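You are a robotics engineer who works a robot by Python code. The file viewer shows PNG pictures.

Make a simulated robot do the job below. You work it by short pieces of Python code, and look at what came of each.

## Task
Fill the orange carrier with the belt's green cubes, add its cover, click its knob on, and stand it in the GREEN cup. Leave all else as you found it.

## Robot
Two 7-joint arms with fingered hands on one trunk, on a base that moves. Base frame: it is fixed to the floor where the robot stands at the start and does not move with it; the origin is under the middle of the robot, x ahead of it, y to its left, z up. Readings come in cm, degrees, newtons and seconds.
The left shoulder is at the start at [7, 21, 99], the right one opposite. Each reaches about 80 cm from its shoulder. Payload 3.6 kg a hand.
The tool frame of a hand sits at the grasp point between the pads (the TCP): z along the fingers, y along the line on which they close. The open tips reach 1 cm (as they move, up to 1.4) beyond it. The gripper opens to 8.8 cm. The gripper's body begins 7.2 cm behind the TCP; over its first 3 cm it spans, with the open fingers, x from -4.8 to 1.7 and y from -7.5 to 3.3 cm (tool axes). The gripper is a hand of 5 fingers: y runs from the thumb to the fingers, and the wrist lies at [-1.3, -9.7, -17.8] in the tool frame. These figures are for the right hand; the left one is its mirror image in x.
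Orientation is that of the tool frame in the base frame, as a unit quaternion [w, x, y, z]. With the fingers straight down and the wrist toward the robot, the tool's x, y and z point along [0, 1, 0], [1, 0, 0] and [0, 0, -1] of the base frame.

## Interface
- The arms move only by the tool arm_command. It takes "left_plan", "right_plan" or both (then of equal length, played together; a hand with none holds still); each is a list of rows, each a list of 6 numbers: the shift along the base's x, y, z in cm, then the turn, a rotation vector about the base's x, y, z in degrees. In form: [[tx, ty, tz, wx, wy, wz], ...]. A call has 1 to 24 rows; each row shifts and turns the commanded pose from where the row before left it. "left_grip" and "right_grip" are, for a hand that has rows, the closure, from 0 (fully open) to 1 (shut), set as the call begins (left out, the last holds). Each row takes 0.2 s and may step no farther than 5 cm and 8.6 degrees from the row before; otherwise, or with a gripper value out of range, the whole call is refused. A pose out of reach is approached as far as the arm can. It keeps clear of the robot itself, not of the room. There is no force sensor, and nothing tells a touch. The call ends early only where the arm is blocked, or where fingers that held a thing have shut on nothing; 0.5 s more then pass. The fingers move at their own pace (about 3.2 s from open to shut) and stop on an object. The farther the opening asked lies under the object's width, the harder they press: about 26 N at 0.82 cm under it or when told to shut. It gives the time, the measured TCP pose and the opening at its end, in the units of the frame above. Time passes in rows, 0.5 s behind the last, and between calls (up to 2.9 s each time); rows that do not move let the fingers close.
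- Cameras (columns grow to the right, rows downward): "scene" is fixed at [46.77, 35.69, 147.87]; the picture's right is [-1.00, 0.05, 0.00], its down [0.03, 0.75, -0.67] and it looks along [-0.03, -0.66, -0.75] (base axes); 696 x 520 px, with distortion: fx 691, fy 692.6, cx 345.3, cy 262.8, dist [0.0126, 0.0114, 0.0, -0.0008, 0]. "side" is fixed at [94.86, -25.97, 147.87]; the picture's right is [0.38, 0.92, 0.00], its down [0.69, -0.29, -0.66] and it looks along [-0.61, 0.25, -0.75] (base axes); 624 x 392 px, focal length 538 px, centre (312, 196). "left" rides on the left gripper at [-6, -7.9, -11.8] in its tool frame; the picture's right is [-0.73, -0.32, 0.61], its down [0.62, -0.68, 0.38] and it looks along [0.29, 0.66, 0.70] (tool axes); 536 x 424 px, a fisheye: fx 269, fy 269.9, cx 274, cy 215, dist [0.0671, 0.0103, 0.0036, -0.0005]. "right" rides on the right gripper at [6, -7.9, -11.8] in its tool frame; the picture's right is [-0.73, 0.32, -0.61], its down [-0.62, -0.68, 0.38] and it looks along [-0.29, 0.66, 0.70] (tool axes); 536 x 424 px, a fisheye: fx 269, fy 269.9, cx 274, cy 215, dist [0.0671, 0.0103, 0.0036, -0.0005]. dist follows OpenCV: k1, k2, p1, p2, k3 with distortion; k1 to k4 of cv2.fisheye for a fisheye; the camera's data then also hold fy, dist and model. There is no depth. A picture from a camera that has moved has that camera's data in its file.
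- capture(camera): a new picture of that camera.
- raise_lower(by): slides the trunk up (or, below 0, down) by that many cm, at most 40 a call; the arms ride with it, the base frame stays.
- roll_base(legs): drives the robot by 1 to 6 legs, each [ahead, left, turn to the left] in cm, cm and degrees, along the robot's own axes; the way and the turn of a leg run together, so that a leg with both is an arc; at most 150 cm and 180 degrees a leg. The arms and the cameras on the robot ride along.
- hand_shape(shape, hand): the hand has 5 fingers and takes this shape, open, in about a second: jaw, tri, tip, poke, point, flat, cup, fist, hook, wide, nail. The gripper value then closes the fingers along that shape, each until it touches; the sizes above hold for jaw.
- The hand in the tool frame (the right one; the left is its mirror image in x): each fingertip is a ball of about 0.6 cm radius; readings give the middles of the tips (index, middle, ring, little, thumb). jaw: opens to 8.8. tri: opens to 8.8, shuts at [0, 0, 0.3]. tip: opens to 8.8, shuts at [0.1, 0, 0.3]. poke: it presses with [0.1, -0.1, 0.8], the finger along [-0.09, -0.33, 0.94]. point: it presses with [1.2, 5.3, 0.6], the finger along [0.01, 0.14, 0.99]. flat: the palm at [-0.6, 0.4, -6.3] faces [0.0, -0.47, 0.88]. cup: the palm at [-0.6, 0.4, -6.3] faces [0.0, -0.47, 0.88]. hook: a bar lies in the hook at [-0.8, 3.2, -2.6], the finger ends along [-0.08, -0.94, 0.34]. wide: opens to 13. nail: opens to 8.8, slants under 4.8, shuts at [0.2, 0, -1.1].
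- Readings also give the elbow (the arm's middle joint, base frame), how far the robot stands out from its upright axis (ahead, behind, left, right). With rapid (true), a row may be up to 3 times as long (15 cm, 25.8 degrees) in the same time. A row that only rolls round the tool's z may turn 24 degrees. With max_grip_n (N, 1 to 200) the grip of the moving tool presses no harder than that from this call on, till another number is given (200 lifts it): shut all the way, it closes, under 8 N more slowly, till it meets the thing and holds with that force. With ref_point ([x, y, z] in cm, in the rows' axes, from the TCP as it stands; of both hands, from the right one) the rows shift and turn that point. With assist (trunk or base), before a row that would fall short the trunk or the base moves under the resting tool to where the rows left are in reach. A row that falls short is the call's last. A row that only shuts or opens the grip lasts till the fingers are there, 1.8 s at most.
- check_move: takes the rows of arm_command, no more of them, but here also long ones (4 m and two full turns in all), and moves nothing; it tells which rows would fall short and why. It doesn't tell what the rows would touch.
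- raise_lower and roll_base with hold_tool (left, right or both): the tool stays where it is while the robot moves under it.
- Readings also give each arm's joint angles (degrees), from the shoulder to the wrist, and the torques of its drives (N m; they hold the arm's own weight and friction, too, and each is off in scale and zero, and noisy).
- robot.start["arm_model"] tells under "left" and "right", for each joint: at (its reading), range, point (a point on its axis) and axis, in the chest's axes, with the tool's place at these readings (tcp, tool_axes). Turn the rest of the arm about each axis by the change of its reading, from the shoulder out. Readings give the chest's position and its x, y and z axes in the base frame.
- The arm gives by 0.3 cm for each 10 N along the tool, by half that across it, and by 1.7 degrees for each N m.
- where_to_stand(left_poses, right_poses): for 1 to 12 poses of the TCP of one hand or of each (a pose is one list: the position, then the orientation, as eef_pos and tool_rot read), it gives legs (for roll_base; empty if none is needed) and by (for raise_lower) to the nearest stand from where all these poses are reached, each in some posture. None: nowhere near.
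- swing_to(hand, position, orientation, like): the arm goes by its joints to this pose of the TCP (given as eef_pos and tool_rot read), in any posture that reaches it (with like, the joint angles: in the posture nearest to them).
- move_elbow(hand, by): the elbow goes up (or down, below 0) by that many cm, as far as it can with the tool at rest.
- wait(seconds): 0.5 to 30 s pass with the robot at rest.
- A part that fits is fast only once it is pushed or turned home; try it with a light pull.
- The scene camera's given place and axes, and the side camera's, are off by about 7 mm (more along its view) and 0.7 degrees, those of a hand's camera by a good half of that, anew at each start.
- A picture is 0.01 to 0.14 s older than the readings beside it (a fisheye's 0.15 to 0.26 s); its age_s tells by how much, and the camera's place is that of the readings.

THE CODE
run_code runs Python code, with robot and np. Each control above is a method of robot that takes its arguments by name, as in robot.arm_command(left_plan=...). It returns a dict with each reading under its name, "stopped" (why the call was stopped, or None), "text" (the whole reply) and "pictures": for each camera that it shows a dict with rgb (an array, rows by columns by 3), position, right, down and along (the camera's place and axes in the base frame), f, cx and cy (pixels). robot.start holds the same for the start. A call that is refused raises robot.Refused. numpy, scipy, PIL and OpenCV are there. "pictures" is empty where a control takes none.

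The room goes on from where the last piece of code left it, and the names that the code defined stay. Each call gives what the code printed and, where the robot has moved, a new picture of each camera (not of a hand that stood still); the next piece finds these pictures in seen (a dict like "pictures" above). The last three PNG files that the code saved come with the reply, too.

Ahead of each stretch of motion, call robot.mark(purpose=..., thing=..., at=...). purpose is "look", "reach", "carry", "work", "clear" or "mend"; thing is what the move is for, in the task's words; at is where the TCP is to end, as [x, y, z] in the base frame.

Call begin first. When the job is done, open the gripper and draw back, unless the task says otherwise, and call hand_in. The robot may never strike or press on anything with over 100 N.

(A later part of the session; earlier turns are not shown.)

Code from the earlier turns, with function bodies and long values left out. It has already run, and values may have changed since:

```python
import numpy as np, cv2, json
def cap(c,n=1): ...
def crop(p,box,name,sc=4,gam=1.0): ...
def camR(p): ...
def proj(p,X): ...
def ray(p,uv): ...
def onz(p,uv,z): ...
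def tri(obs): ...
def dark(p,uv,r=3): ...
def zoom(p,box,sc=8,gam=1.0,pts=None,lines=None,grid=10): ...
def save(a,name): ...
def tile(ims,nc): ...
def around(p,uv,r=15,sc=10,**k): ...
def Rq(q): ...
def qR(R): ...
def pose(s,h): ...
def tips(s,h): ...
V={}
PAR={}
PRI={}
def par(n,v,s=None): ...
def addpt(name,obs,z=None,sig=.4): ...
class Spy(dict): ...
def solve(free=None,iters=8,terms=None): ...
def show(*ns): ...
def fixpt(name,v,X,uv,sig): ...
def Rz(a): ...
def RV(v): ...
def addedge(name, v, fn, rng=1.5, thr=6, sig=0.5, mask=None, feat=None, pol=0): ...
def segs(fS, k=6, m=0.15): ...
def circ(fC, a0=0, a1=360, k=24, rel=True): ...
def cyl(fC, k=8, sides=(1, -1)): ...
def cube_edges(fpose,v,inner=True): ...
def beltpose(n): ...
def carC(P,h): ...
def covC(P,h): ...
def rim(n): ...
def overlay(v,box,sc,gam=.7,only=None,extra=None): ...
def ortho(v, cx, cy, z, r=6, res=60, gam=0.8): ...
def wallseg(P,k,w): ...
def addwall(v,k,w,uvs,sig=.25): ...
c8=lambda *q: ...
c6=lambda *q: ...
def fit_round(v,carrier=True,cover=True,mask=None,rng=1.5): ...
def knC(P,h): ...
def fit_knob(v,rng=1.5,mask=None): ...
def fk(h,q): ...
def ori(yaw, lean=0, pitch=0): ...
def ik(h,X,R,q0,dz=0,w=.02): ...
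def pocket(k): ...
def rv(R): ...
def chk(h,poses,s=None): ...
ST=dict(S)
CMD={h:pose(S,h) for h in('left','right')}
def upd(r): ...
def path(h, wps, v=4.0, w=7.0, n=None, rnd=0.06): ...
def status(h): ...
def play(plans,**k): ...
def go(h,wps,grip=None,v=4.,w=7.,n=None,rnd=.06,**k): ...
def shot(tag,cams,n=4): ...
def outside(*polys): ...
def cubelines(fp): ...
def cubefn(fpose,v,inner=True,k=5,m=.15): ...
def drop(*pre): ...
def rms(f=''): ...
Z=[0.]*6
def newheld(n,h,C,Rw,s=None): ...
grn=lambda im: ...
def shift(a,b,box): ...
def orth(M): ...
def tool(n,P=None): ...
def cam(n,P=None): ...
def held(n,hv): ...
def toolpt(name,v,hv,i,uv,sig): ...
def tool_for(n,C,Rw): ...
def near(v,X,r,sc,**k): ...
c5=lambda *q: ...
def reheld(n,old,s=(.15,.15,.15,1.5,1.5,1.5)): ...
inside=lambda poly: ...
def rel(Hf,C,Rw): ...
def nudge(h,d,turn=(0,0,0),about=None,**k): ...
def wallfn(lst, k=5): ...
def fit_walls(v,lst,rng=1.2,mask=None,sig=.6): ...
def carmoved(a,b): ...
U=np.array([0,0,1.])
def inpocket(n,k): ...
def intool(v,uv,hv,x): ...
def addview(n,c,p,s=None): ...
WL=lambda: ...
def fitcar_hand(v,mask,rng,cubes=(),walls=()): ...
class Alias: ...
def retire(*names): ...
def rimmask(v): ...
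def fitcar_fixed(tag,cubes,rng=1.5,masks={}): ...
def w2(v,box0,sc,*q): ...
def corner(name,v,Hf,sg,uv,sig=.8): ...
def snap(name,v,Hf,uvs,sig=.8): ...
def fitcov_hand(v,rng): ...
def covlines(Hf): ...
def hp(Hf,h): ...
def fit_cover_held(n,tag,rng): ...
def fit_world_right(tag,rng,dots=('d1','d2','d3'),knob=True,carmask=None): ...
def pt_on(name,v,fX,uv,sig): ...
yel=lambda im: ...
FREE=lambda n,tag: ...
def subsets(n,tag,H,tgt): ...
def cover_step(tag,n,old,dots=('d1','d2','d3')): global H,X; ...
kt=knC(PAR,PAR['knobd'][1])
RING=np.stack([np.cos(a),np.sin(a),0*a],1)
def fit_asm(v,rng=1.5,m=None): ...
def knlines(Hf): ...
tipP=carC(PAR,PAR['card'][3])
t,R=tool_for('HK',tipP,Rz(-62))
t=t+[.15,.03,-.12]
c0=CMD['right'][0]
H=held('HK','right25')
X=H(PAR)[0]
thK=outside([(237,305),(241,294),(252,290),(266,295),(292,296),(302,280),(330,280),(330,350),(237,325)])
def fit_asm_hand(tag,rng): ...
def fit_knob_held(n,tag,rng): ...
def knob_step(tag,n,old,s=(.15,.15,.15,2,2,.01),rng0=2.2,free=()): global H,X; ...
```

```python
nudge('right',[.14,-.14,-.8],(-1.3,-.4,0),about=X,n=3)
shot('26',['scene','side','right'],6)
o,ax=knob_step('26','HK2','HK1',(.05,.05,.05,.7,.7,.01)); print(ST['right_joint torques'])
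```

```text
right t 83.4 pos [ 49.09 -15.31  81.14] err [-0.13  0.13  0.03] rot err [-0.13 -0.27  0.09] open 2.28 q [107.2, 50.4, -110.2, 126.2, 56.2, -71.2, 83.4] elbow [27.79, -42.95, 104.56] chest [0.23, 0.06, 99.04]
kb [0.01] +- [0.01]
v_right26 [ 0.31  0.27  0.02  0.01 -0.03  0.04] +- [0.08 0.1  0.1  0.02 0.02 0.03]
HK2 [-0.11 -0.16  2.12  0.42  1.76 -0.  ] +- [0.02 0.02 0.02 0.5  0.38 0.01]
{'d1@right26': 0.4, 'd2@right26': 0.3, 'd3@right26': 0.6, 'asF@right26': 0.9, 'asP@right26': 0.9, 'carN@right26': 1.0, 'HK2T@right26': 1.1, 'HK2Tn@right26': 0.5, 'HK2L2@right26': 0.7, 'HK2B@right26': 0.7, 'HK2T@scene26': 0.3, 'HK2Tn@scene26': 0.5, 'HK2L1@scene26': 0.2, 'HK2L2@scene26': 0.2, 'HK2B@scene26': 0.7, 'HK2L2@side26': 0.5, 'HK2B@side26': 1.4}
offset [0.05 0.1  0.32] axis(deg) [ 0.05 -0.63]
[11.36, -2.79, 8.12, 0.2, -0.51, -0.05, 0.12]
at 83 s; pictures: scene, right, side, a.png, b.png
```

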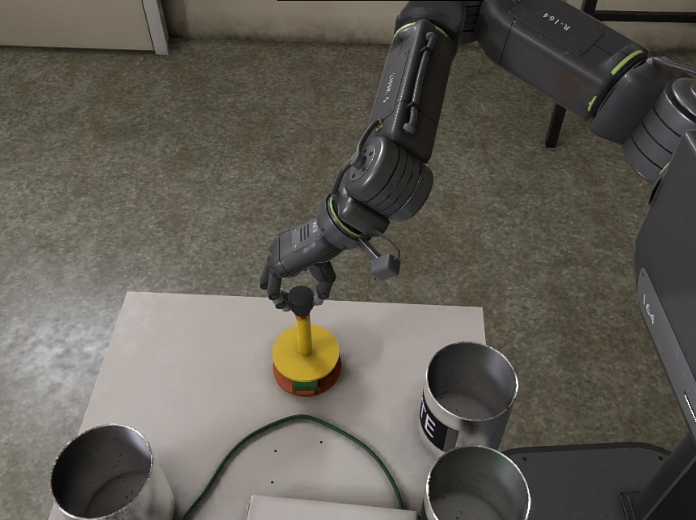

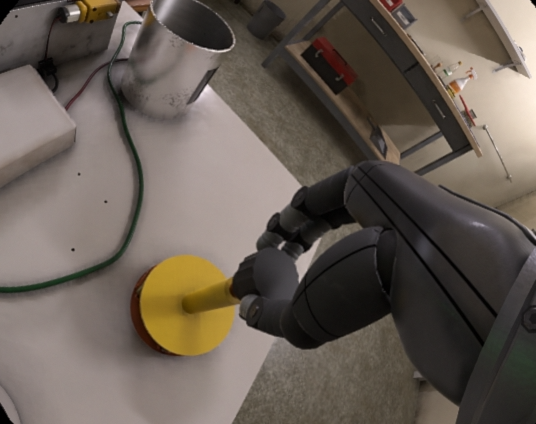

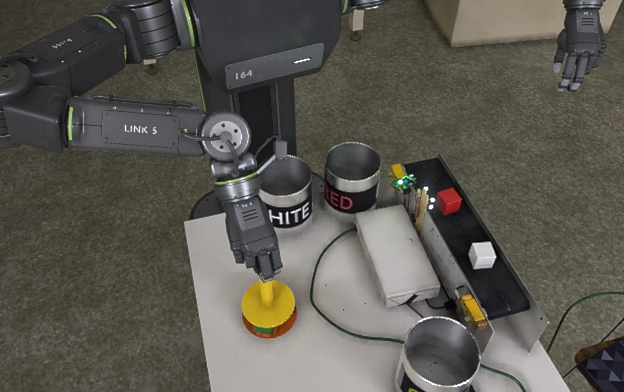

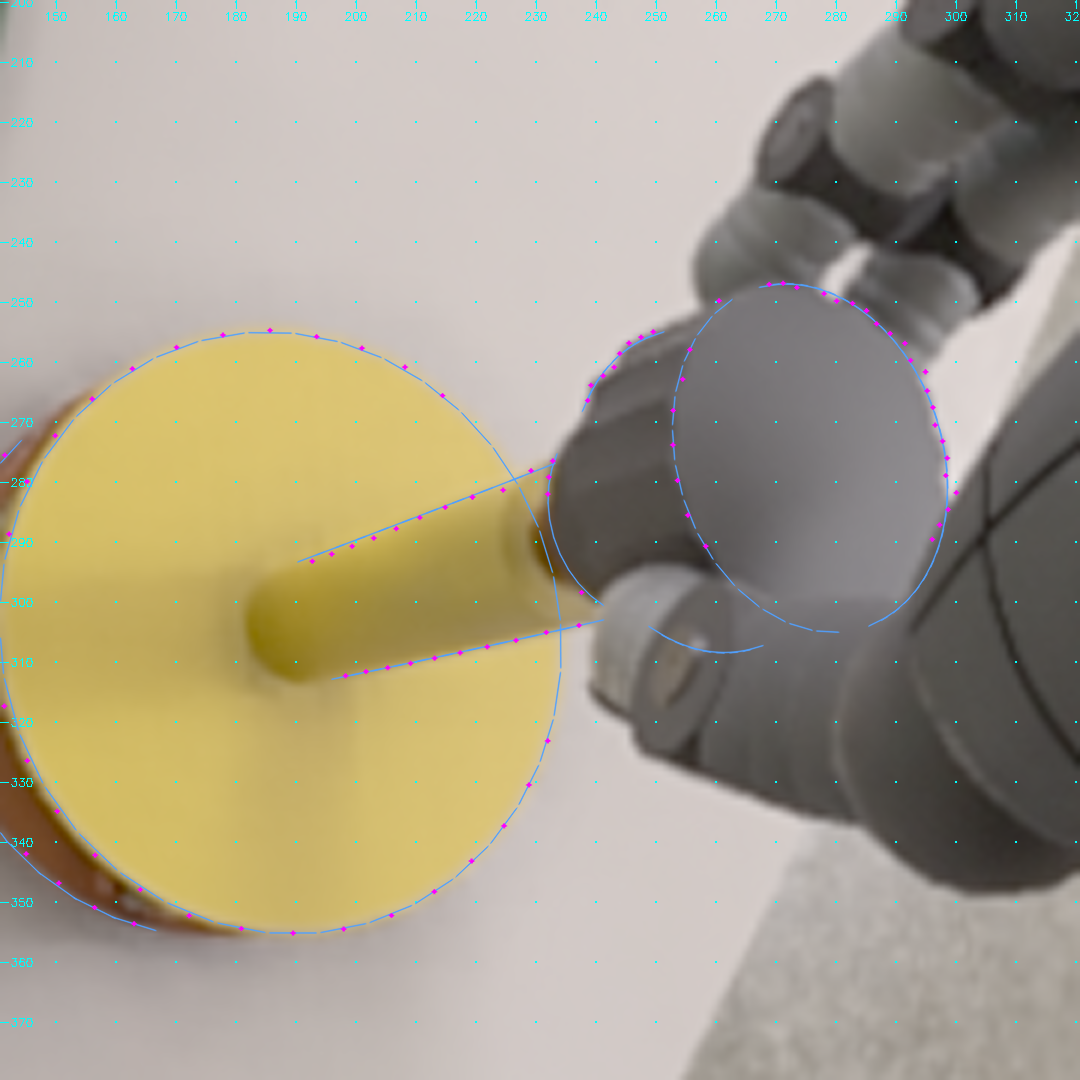

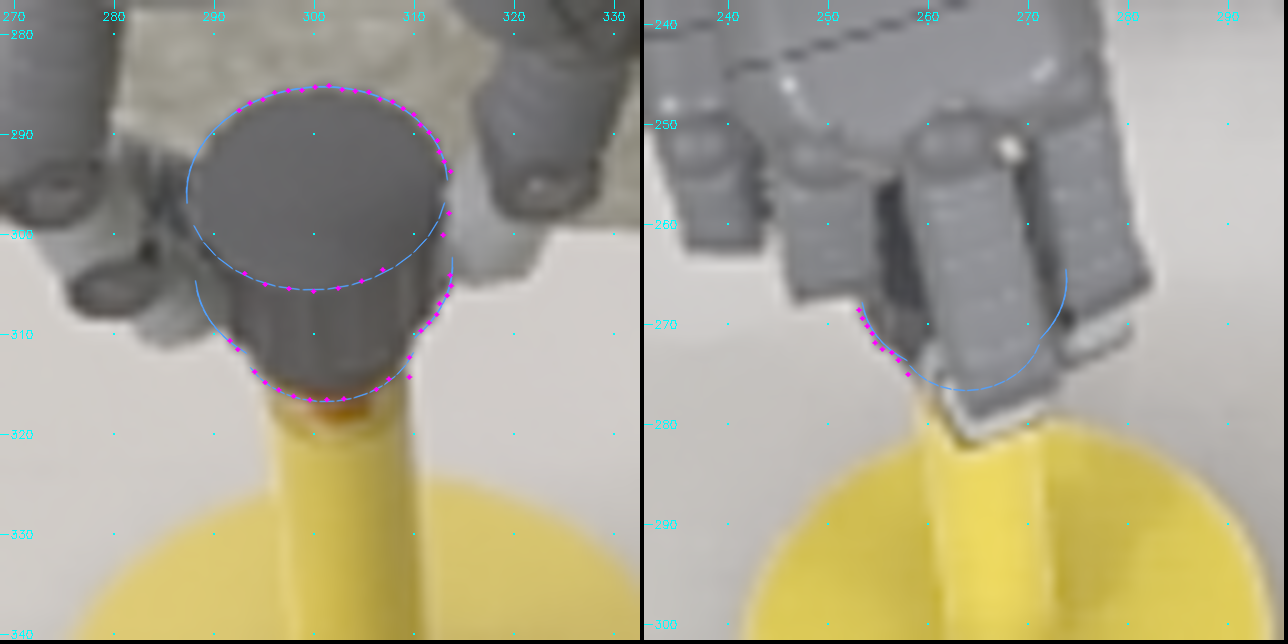

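```python
def jac(h,q):
    q=np.array(q,float); t=fk(h,q)[0]; return np.array([(fk(h,q+np.eye(7)[i]*.01)[0]-t)/100/np.radians(.01) for i in range(7)])
TQ0=np.mean([V['right'+k]['s']['right_joint torques'] for k in('25','26')],0)
def force(base=None):
    J=jac('right',ST['right_joint angles']); w=1/np.array([1,1,.5,.5,.15,.15,.1]); d=np.array(ST['right_joint torques'])-(TQ0 if base is None else base)
    F=np.linalg.lstsq(J*w[:,None],d*w,rcond=None)[0]; print('force by hand',F,'dtq',d); return F
c0=CMD['right'][0]
robot.mark(purpose='work',thing='knob',at=[float(x) for x in c0+[-.05,-.09,-1.4]])
go('right',[(c0+[-.05,-.09,-.15],None),(c0+[-.05,-.09,-.75],None)],n=5)
force(); shot('27',['scene','side','right'],4)
o,ax=knob_step('27','HK3','HK2',(.1,.1,.2,2,2,.01)); print(ST['right_fingertips'])
```

```text
right t 84.7 pos [ 48.94 -15.49  80.47] err [-0.23  0.04  0.11] rot err [-0.05 -0.35  0.09] open 2.28 q [106.3, 50.6, -110.6, 126.3, 54.8, -70.9, 83.8] elbow [28.11, -42.88, 103.96] chest [0.23, 0.07, 99.04]
force by hand [ 0.92 -0.13 -1.49] dtq [-0.6   1.24 -0.44 -0.16 -0.02 -0.03  0.06]
kb [0.02] +- [0.01]
v_right27 [-0.02  0.02 -0.06  0.13  0.   -0.06] +- [0.08 0.1  0.09 0.02 0.02 0.03]
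HK3 [-0.02 -0.18  2.11  1.42  3.37 -0.  ] +- [0.02 0.03 0.03 0.71 0.45 0.01]
{'d1@right27': 0.2, 'd2@right27': 0.2, 'd3@right27': 0.3, 'asF@right27': 0.8, 'asP@right27': 0.7, 'carN@right27': 0.9, 'HK3T@right27': 0.9, 'HK3Tn@right27': 0.6, 'HK3L2@right27': 0.7, 'HK3B@right27': 1.1, 'HK3T@scene27': 0.3, 'HK3Tn@scene27': 0.6, 'HK3L1@scene27': 0.3, 'HK3L2@scene27': 0.6, 'HK3B@scene27': 1.0, 'HK3L2@side27': 0.3, 'HK3B@side27': 1.6}
offset [ 0.01  0.04 -0.44] axis(deg) [-0.4  -2.27]
[[0.78, 1.52, 0.31], [-0.74, 1.71, 0.36], [-2.1, -0.26, -5.51], [-3.13, -0.55, -5.93], [-0.06, -1.97, 0.19]]
at 85 s; pictures: scene, right, side, a.png, b.png
```

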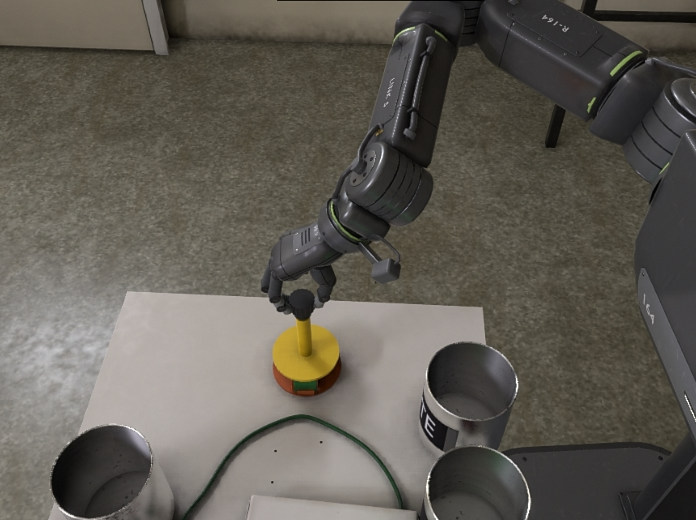

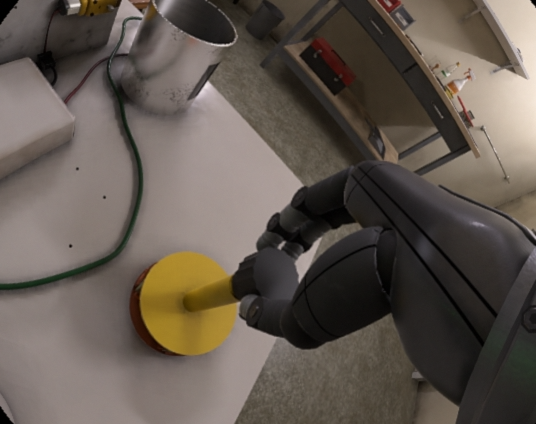

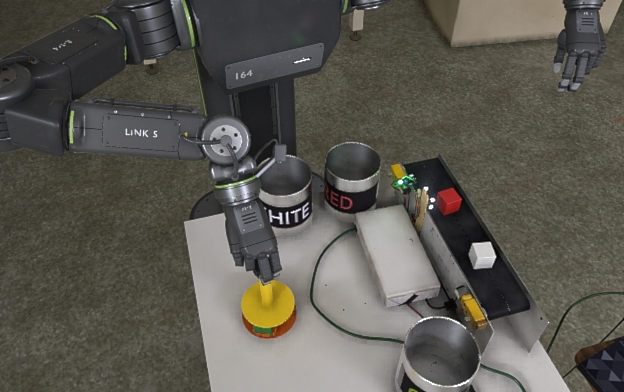

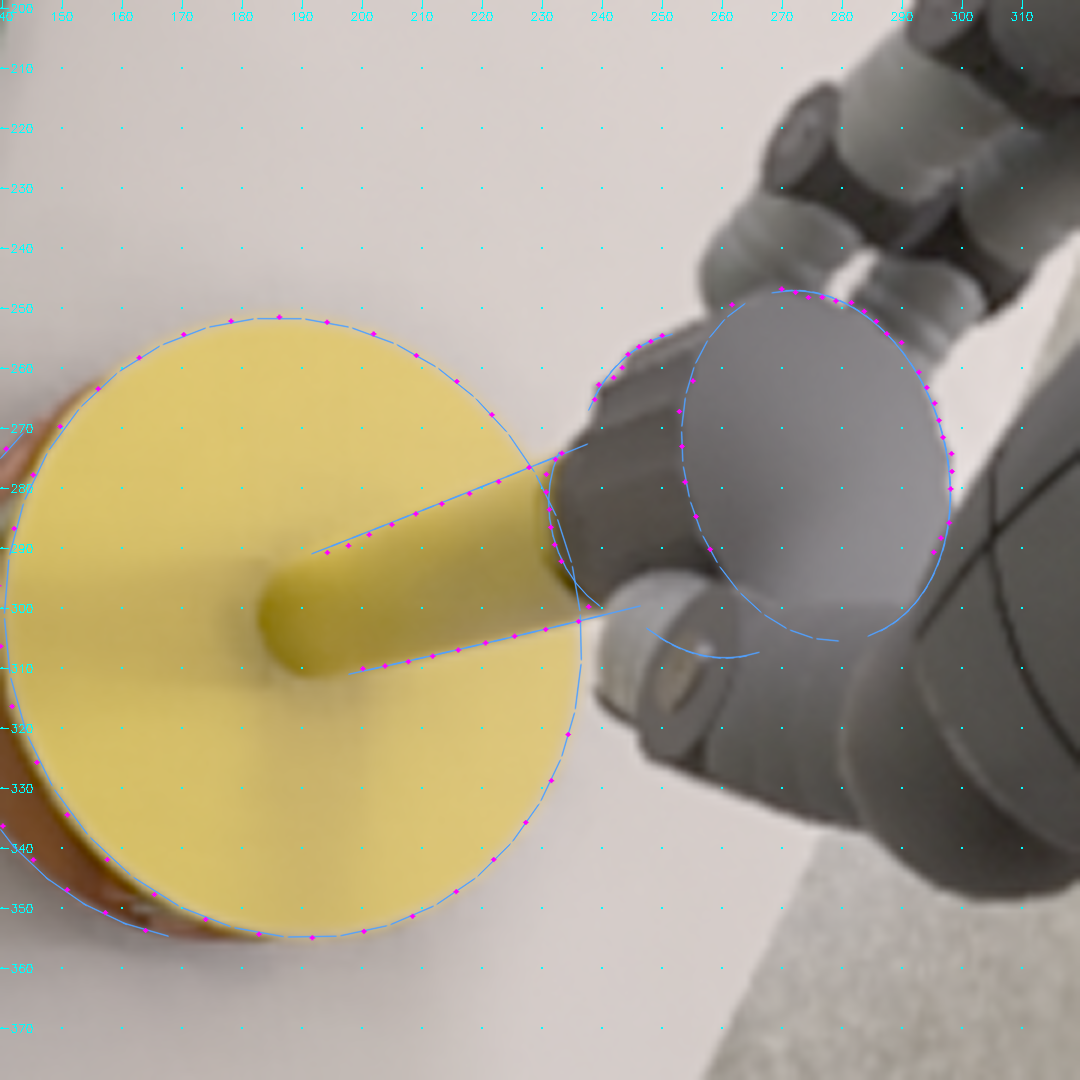

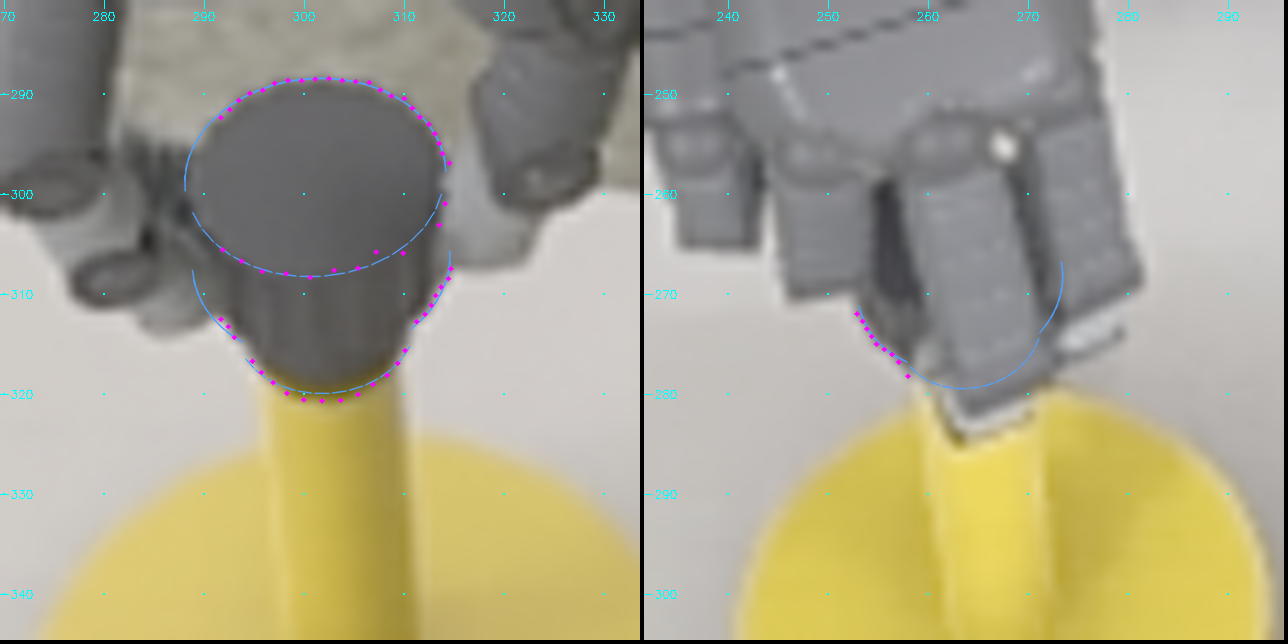

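```python
TQ0=np.mean([V['right'+k]['s']['right_joint torques'] for k in('25','26','27')],0)
nudge('right',[0,.04,-.8],n=5)
force(); shot('28',['scene','side','right'],4)
o,ax=knob_step('28','HK4','HK2',(.15,.15,.3,2,2,.01),3); print(ST['right_fingertips'])
```

```text
right t 86.0 pos [ 49.11 -15.46  79.93] err [-0.06  0.03  0.37] rot err [ 0.03 -0.43 -0.07] open 2.2 q [105.4, 50.4, -110.8, 126.2, 53.6, -70.7, 84.4] elbow [28.02, -42.82, 103.94] chest [0.05, 0.06, 99.08]
force by hand [  0.72   0.9  -11.13] dtq [-3.73  0.48 -3.95  0.47  0.94  0.06 -0.03]
kb [0.01] +- [0.01]
v_right28 [ 0.04  0.26  0.03  0.02  0.02 -0.11] +- [0.09 0.1  0.1  0.02 0.02 0.03]
HK4 [-0.1  -0.25  1.96  0.24  2.19 -0.  ] +- [0.02 0.02 0.03 0.7  0.43 0.01]
{'d1@right28': 1.2, 'd2@right28': 0.7, 'd3@right28': 0.6, 'asF@right28': 0.5, 'asP@right28': 0.9, 'carN@right28': 1.0, 'HK4T@right28': 0.9, 'HK4Tn@right28': 0.5, 'HK4L2@right28': 0.9, 'HK4B@right28': 0.4, 'HK4T@scene28': 0.3, 'HK4Tn@scene28': 0.6, 'HK4L1@scene28': 0.2, 'HK4L2@scene28': 0.5, 'HK4B@scene28': 0.3, 'HK4L2@side28': 0.5, 'HK4B@side28': 0.8}
offset [-0.01  0.01 -0.88] axis(deg) [ 0.24 -0.82]
[[0.78, 1.52, 0.31], [-0.56, 1.68, 0.28], [-2.1, -0.26, -5.51], [-3.13, -0.55, -5.93], [-0.06, -1.97, 0.19]]
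at 86 s; pictures: scene, right, side, a.png, b.png
```

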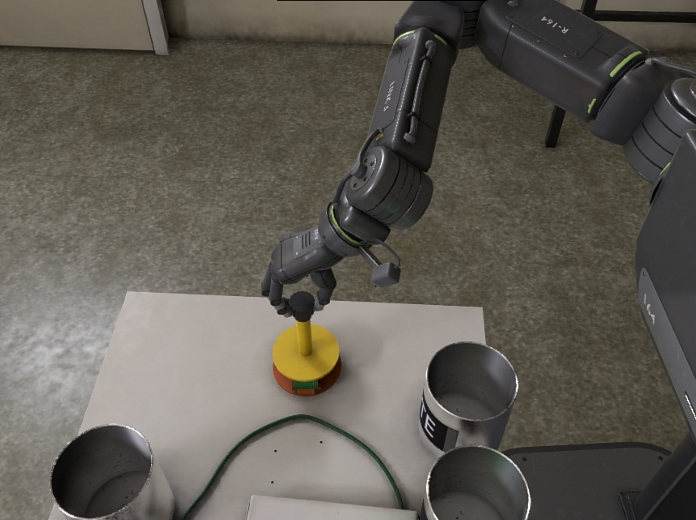

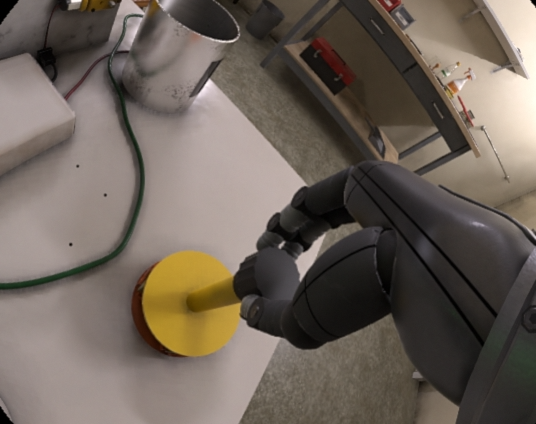

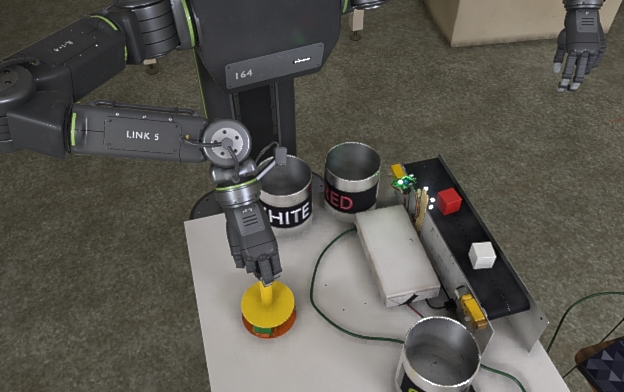

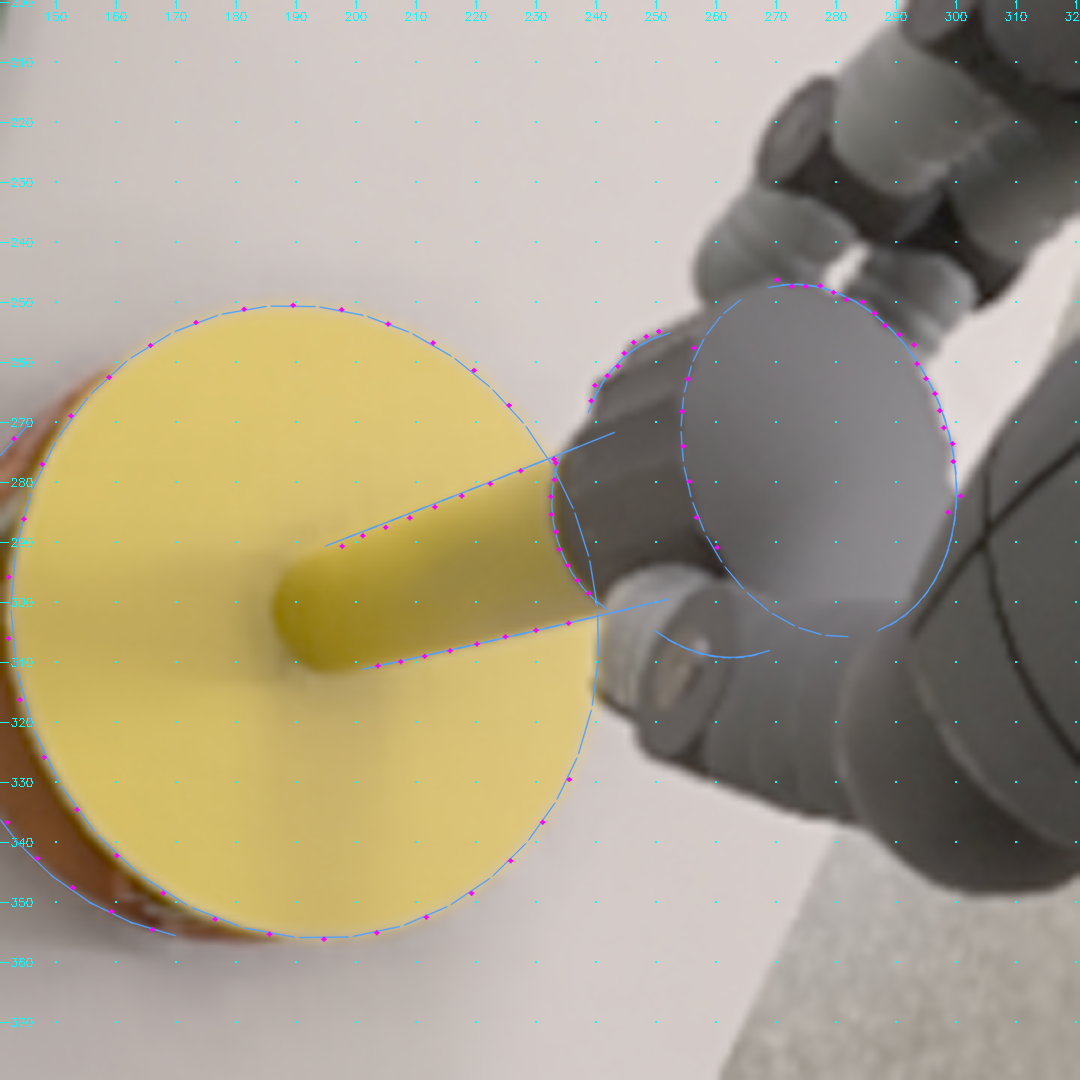

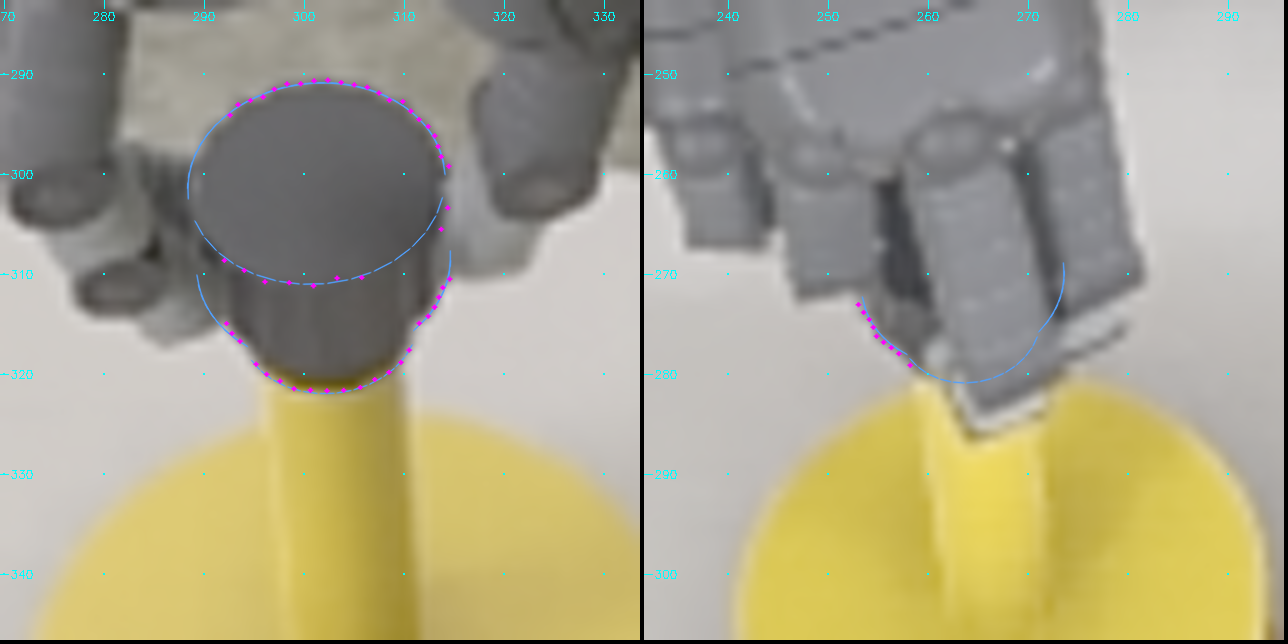

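```python
nudge('right',[-.02,0,-.4],n=3)
force(); shot('29',['scene','side','right'],4)
o,ax=knob_step('29','HK5','HK4',(.15,.15,.3,2,2,.01),3); print(ST['right_fingertips'])
print(shift(V['scene28']['rgb'],V['scene29']['rgb'],(292,286,313,298)))
```

```text
right t 86.9 pos [ 49.07 -15.54  79.77] err [-0.08 -0.05  0.61] rot err [ 0.03 -0.6  -0.07] open 2.21 q [105.1, 50.4, -110.8, 126.2, 53.2, -70.7, 84.6] elbow [28.28, -42.75, 103.9] chest [0.02, 0.16, 99.22]
force by hand [ -0.23   1.08 -21.02] dtq [-7.32 -0.72 -7.85  1.33  1.97 -0.05 -0.19]
kb [0.] +- [0.01]
v_right29 [ 0.09  0.23  0.01  0.06  0.09 -0.02] +- [0.09 0.1  0.1  0.02 0.02 0.03]
HK5 [-0.09 -0.26  1.91  0.28  2.1  -0.  ] +- [0.02 0.02 0.03 0.67 0.41 0.01]
{'d1@right29': 0.9, 'd2@right29': 0.7, 'd3@right29': 0.5, 'asF@right29': 0.5, 'asP@right29': 1.0, 'carN@right29': 1.1, 'HK5T@right29': 0.9, 'HK5Tn@right29': 0.6, 'HK5L2@right29': 0.8, 'HK5B@right29': 0.2, 'HK5T@scene29': 0.3, 'HK5Tn@scene29': 0.6, 'HK5L1@scene29': 0.2, 'HK5L2@scene29': 0.5, 'HK5B@scene29': 0.3, 'HK5L2@side29': 0.4, 'HK5B@side29': 0.6}
offset [-0.01  0.02 -0.9 ] axis(deg) [-0.03 -0.8 ]
[[0.78, 1.52, 0.31], [-0.56, 1.68, 0.28], [-2.1, -0.26, -5.51], [-3.13, -0.55, -5.93], [-0.06, -1.97, 0.19]]
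(array([0.1 , 0.19], dtype=float32), 0.995)
at 87 s; pictures: scene, side, a.png, b.png
```

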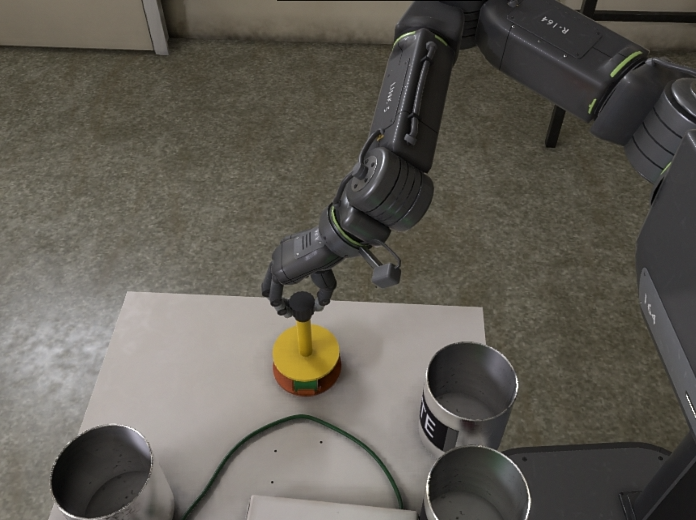

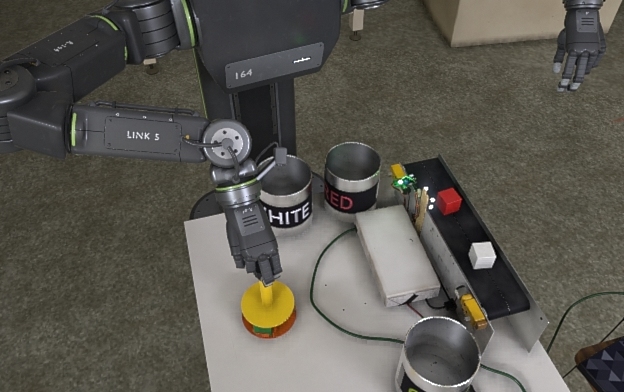

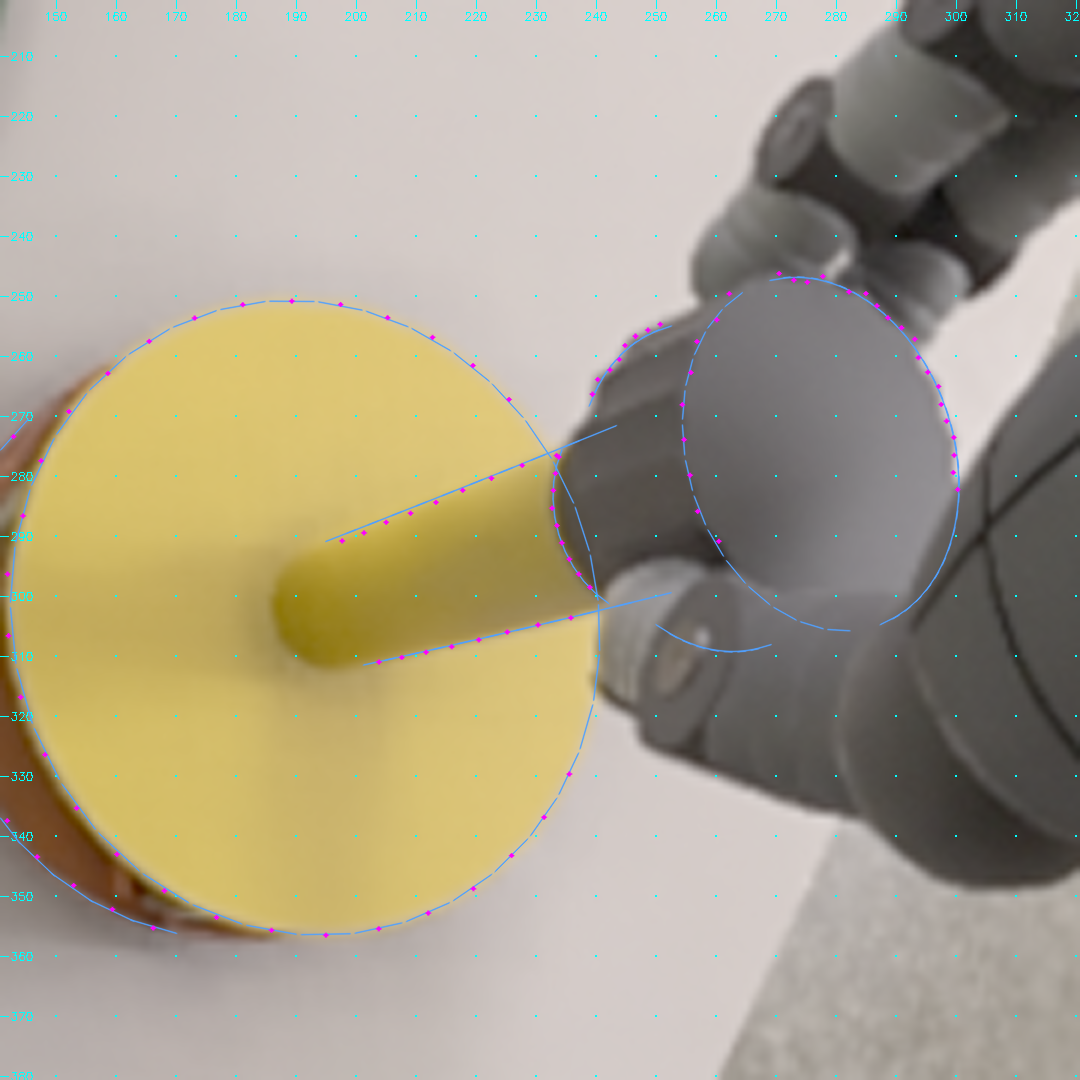

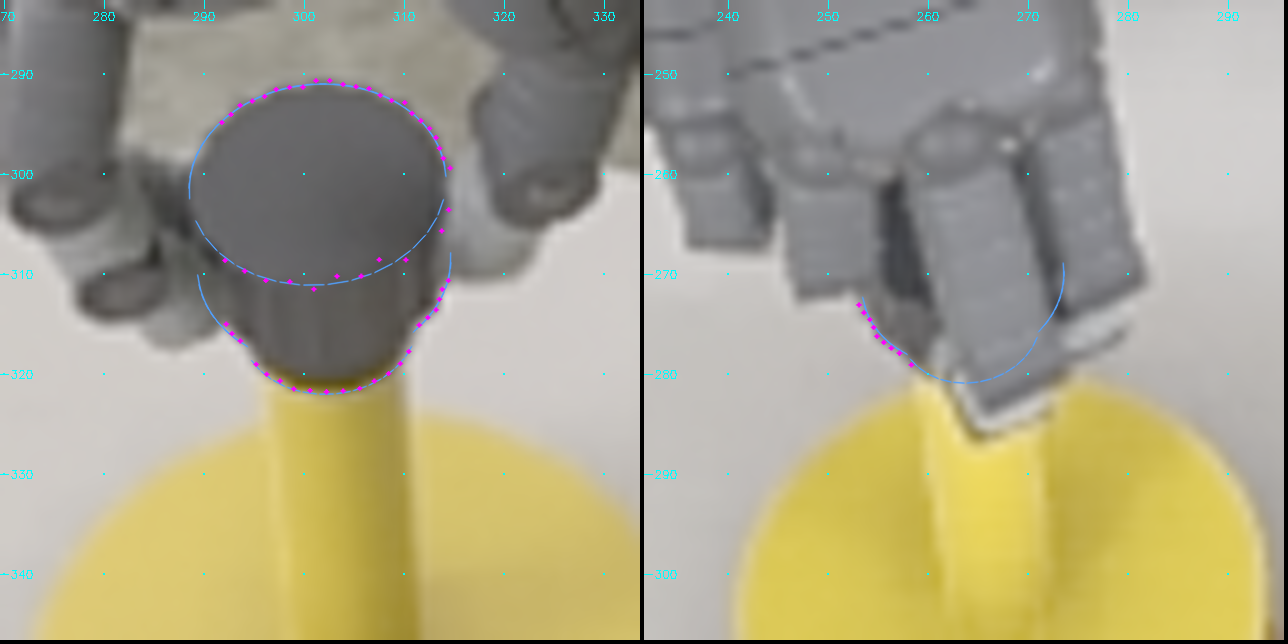

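```python
nudge('right',[0,0,-.3],n=2); force(); shot('30',['scene'],3)
print(shift(V['scene29']['rgb'],V['scene30']['rgb'],(292,286,313,298)))
robot.mark(purpose='work',thing='knob',at=[float(x) for x in CMD['right'][0]+2.1*U])
nudge('right',[0,0,2.1],n=5); force()
shot('31',['scene','side','right'],4)
save(tile([near('scene29',carC(PAR,7),65,5),near('scene31',carC(PAR,7),65,5),near('side29',carC(PAR,5),46,7),near('side31',carC(PAR,5),46,7)],2),'b.png')
print(shift(V['right29']['rgb'],V['right31']['rgb'],(125,245,240,362)))
```

```text
right t 87.4 pos [ 49.07 -15.55  79.74] err [-0.08 -0.06  0.88] rot err [ 0.03 -0.6  -0.07] open 2.25 q [105.0, 50.5, -110.8, 126.1, 53.1, -70.6, 84.6] elbow [28.2, -42.75, 103.58] chest [-0.01, 0.18, 99.21]
force by hand [  1.15   0.68 -24.48] dtq [-8.27  0.24 -9.04  0.91  2.07 -0.14 -0.21]
(array([-0.01, -0.02], dtype=float32), 0.999)
right t 88.8 pos [ 48.99 -15.63  80.78] err [-0.16 -0.14 -0.18] rot err [-0.13 -0.11  0.09] open 2.18 q [106.3, 51.0, -109.6, 126.3, 55.7, -71.5, 83.0] elbow [27.94, -43.35, 103.93] chest [0.25, 0.12, 99.08]
force by hand [-0.17 -0.02  1.84] dtq [ 1.25 -0.21  0.59 -0.27 -0.1   0.07 -0.1 ]
(array([ 0.17, -0.01], dtype=float32), 0.992)
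at 89 s; pictures: scene, right, side, b.png
```

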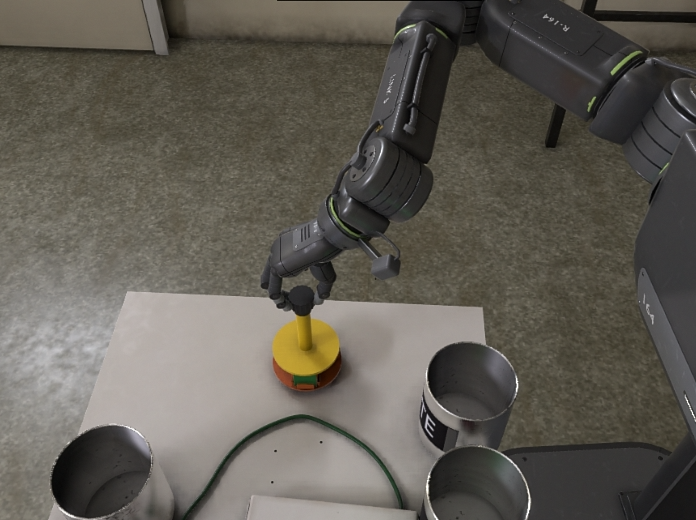

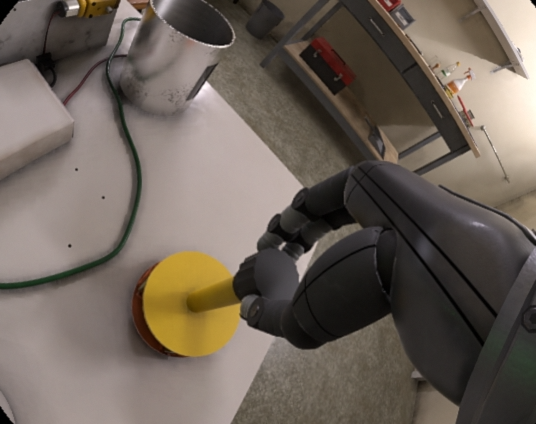

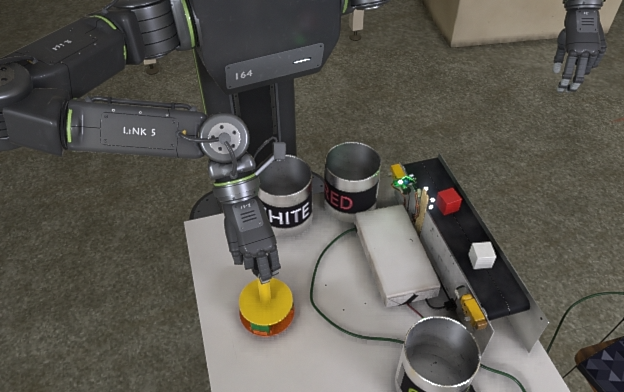

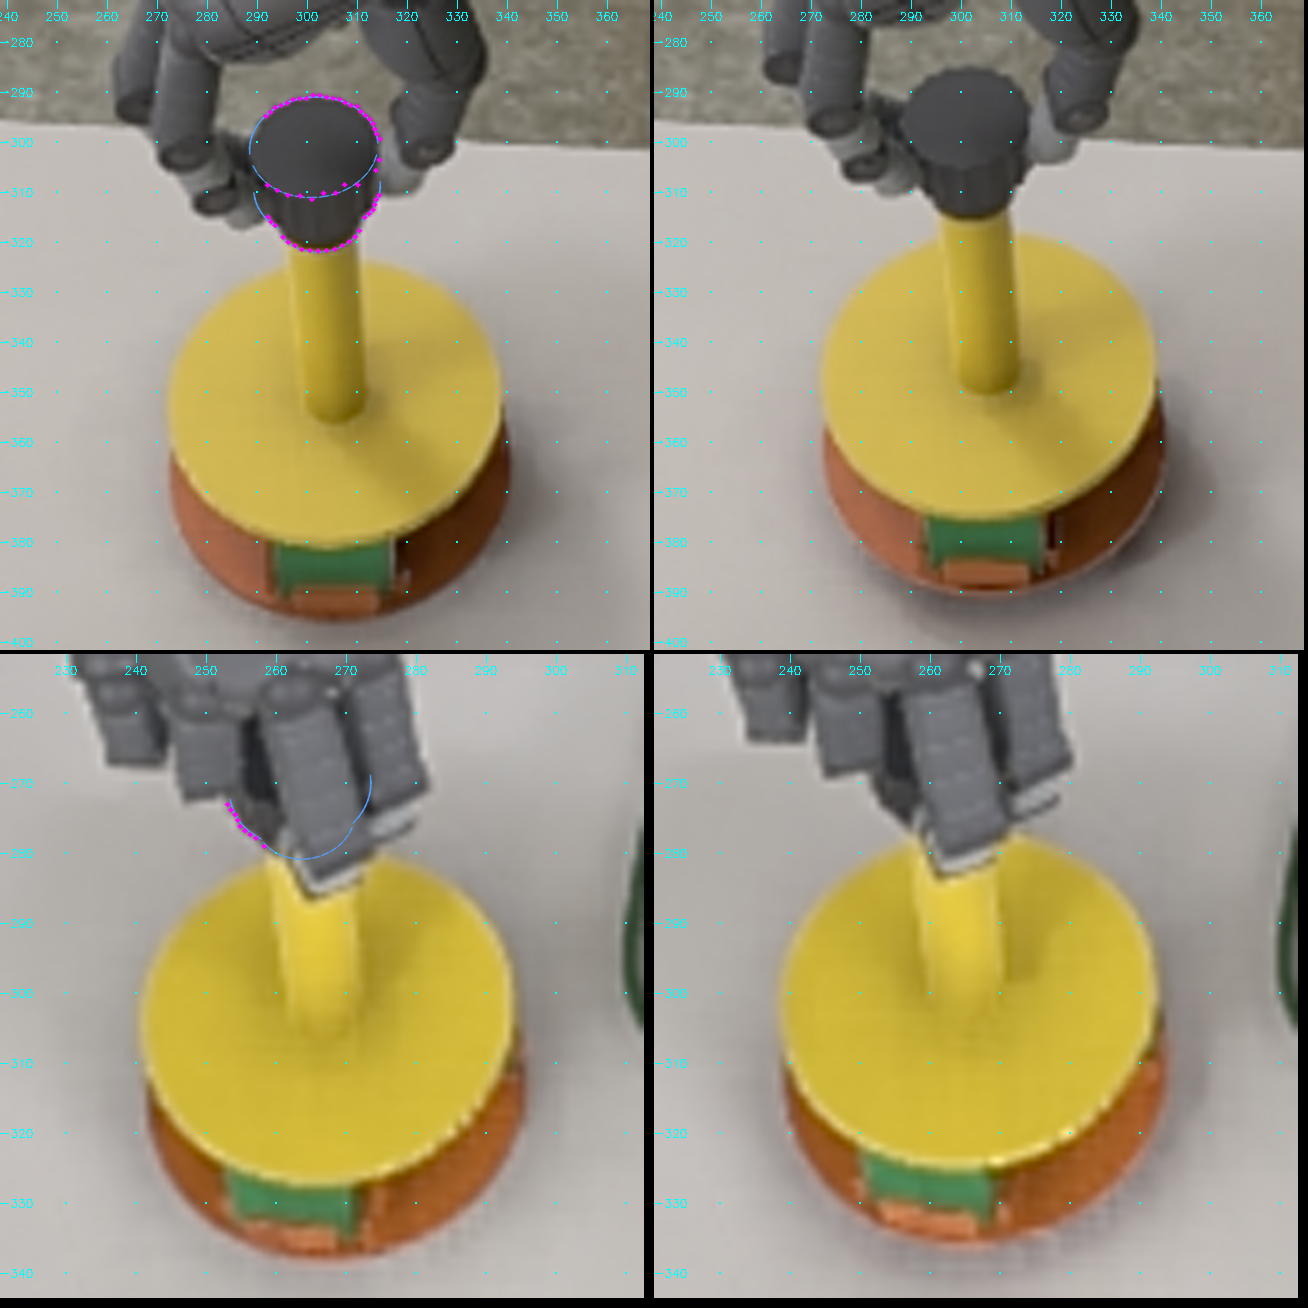

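```python
a_=dark(V['side0'],(433.5,362.5),3); b_=dark(V['scene0'],(126,497),3); print(a_,b_,tri([(cam('side0'),a_),(cam('scene0'),b_)]))
newheld('HA','right',carC(PAR,1.05)+[-.2,-.25,0],np.eye(3)); PRI['HA'][1][5]=.01
def fit_asm_held(n,tag,rng,cams=('right','scene','side'),masks={},base=True):
    Hf=held(n,'right'+tag)
    for c in cams:
        v=c+tag; m0=masks.get(c,lambda e:True); cc=cam(v); C,Q=Hf(PAR)
        occ=outside(cv2.convexHull(proj(cc,np.r_[C+(RING*1.15+[0,0,4])@Q.T,C+(RING*1.3+[0,0,12])@Q.T]).astype(np.float32))[:,0],
                    cv2.convexHull(proj(cc,np.r_[C+(RING*[4,1.9,1]+[0,0,13])@Q.T,C+(RING*4.8+[0,0,17])@Q.T]).astype(np.float32))[:,0])
        m=lambda e:occ(e) and m0(e)
        addedge(n+'F',v,circ(lambda P:(hp(Hf,lambda P:P['hc'][0]+P['covd'][1])(P),P['covd'][0],Hf(P)[1]),*((0,360,36) if c=='right' else(85,275,24))),rng,mask=m,feat=yel)
        if c!='right': addedge(n+'Fn',v,circ(lambda P:(hp(Hf,lambda P:P['hc'][0]+.08)(P),P['covd'][0],Hf(P)[1]),-80,80,14),rng,mask=m,feat=yel,sig=.8)
        if base: addedge(n+'N',v,circ(lambda P:(hp(Hf,lambda P:P['carb'][0])(P),P['card'][0],Hf(P)[1]),-55,55,14),rng,mask=m0,sig=.8)
        if c!='side':
            addedge(n+'P',v,cyl(lambda P:(hp(Hf,lambda P:5)(P),hp(Hf,lambda P:10.3)(P),P['covd'][2]),8),rng,thr=5,mask=m0,sig=.8)
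            addedge(n+'K',v,circ(lambda P:(hp(Hf,lambda P:P['card'][3]-.9+P['knobd'][1])(P),P['knobd'][0],Hf(P)[1]),100,260,20),rng,mask=thK if c=='right' else m0,thr=8,sig=.7)
    return Hf
for k in('d1','d2','d3'): addpt(k,{'right31':dark(V['right31'],proj(cam('right31'),PAR[k])[0],4)},sig=.4)
H=held('HA','right31'); pt_on('ini','right31',hp(H,lambda P:14.56),proj(cam('right29'),carC(PAR,14.56))[0],.3); pt_on('ini2','right31',hp(H,lambda P:3.8),proj(cam('right29'),carC(PAR,3.8))[0],.3)
solve(free=['HA','v_right31'],terms=lambda k:k.endswith('31')); drop('ini')
for it in range(4):
    H=fit_asm_held('HA','31',2.5 if it==0 else 1.5); solve(free=['HA','v_right31'],terms=lambda k:k.endswith('31'))
show('HA','v_right31'); rms('31'); rel(H,carC(PAR,0),np.eye(3))
cup=np.array([*PAR['cupG'],PAR['cupd'][1]])
ex=[cup+RING*5.2]+[np.array([*cup[:2],z])+RING*5.1 for z in(PAR['zt'][0]+.3,)]
save(tile([overlay('scene31',(40,410,180,520),5,extra=ex),overlay('side31',(390,305,495,392),6,extra=ex),overlay('right17',(0,0,180,255),3,extra=ex,only='x'),overlay('left0',(320,240,405,315),7,extra=ex,only='x')],2),'b.png')
t,R=tool_for('HA',cup,Rz(12)); t=t+[.18,.05,0]; c0=CMD['right'][0]
W=[(c0+[0,0,4],CMD['right'][1]),(t+[-10,-9,2.0],R),(t+[0,0,2.0],R),(t+[0,0,1.0],R)]
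print(t,chk('right',W+[(t-11.5*U,R)],ST))
```

```text
[435.25 361.88] [125.97 496.91] (array([69.11,  3.77, 71.59]), [array([-1.1, -0.5]), array([-1.3,  1. ])])
v_right31 [ 0.06  0.02 -0.05  0.08 -0.02  0.03] +- [0.12 0.13 0.11 0.03 0.03 0.04]
HA [ 0.03 -0.37 13.86 -0.51 -0.07  0.  ] +- [0.02 0.01 0.03 0.15 0.14 0.01]
{'d1@right31': 0.4, 'd2@right31': 0.2, 'd3@right31': 0.5, 'HAF@right31': 0.6, 'HAN@right31': 0.6, 'HAP@right31': 0.4, 'HAK@right31': 0.8, 'HAF@scene31': 0.1, 'HAFn@scene31': 0.4, 'HAN@scene31': 1.1, 'HAP@scene31': 0.8, 'HAK@scene31': 0.5, 'HAF@side31': 0.5, 'HAFn@side31': 0.7, 'HAN@side31': 0.7}
offset [-0.04 -0.34  0.91] turn [-0.45 -0.05 -0.05]
[70.37  3.54 91.5 ] every row is in reach
right fingertips at the last pose, as now bent (base frame): [[71.8, 4.7, 79.9], [72.3, 3.2, 79.9], [70.4, 1.6, 85.7], [70.4, 0.6, 86.1], [68.4, 3.2, 79.9]]
at 89 s; pictures: scene, side, b.png
```

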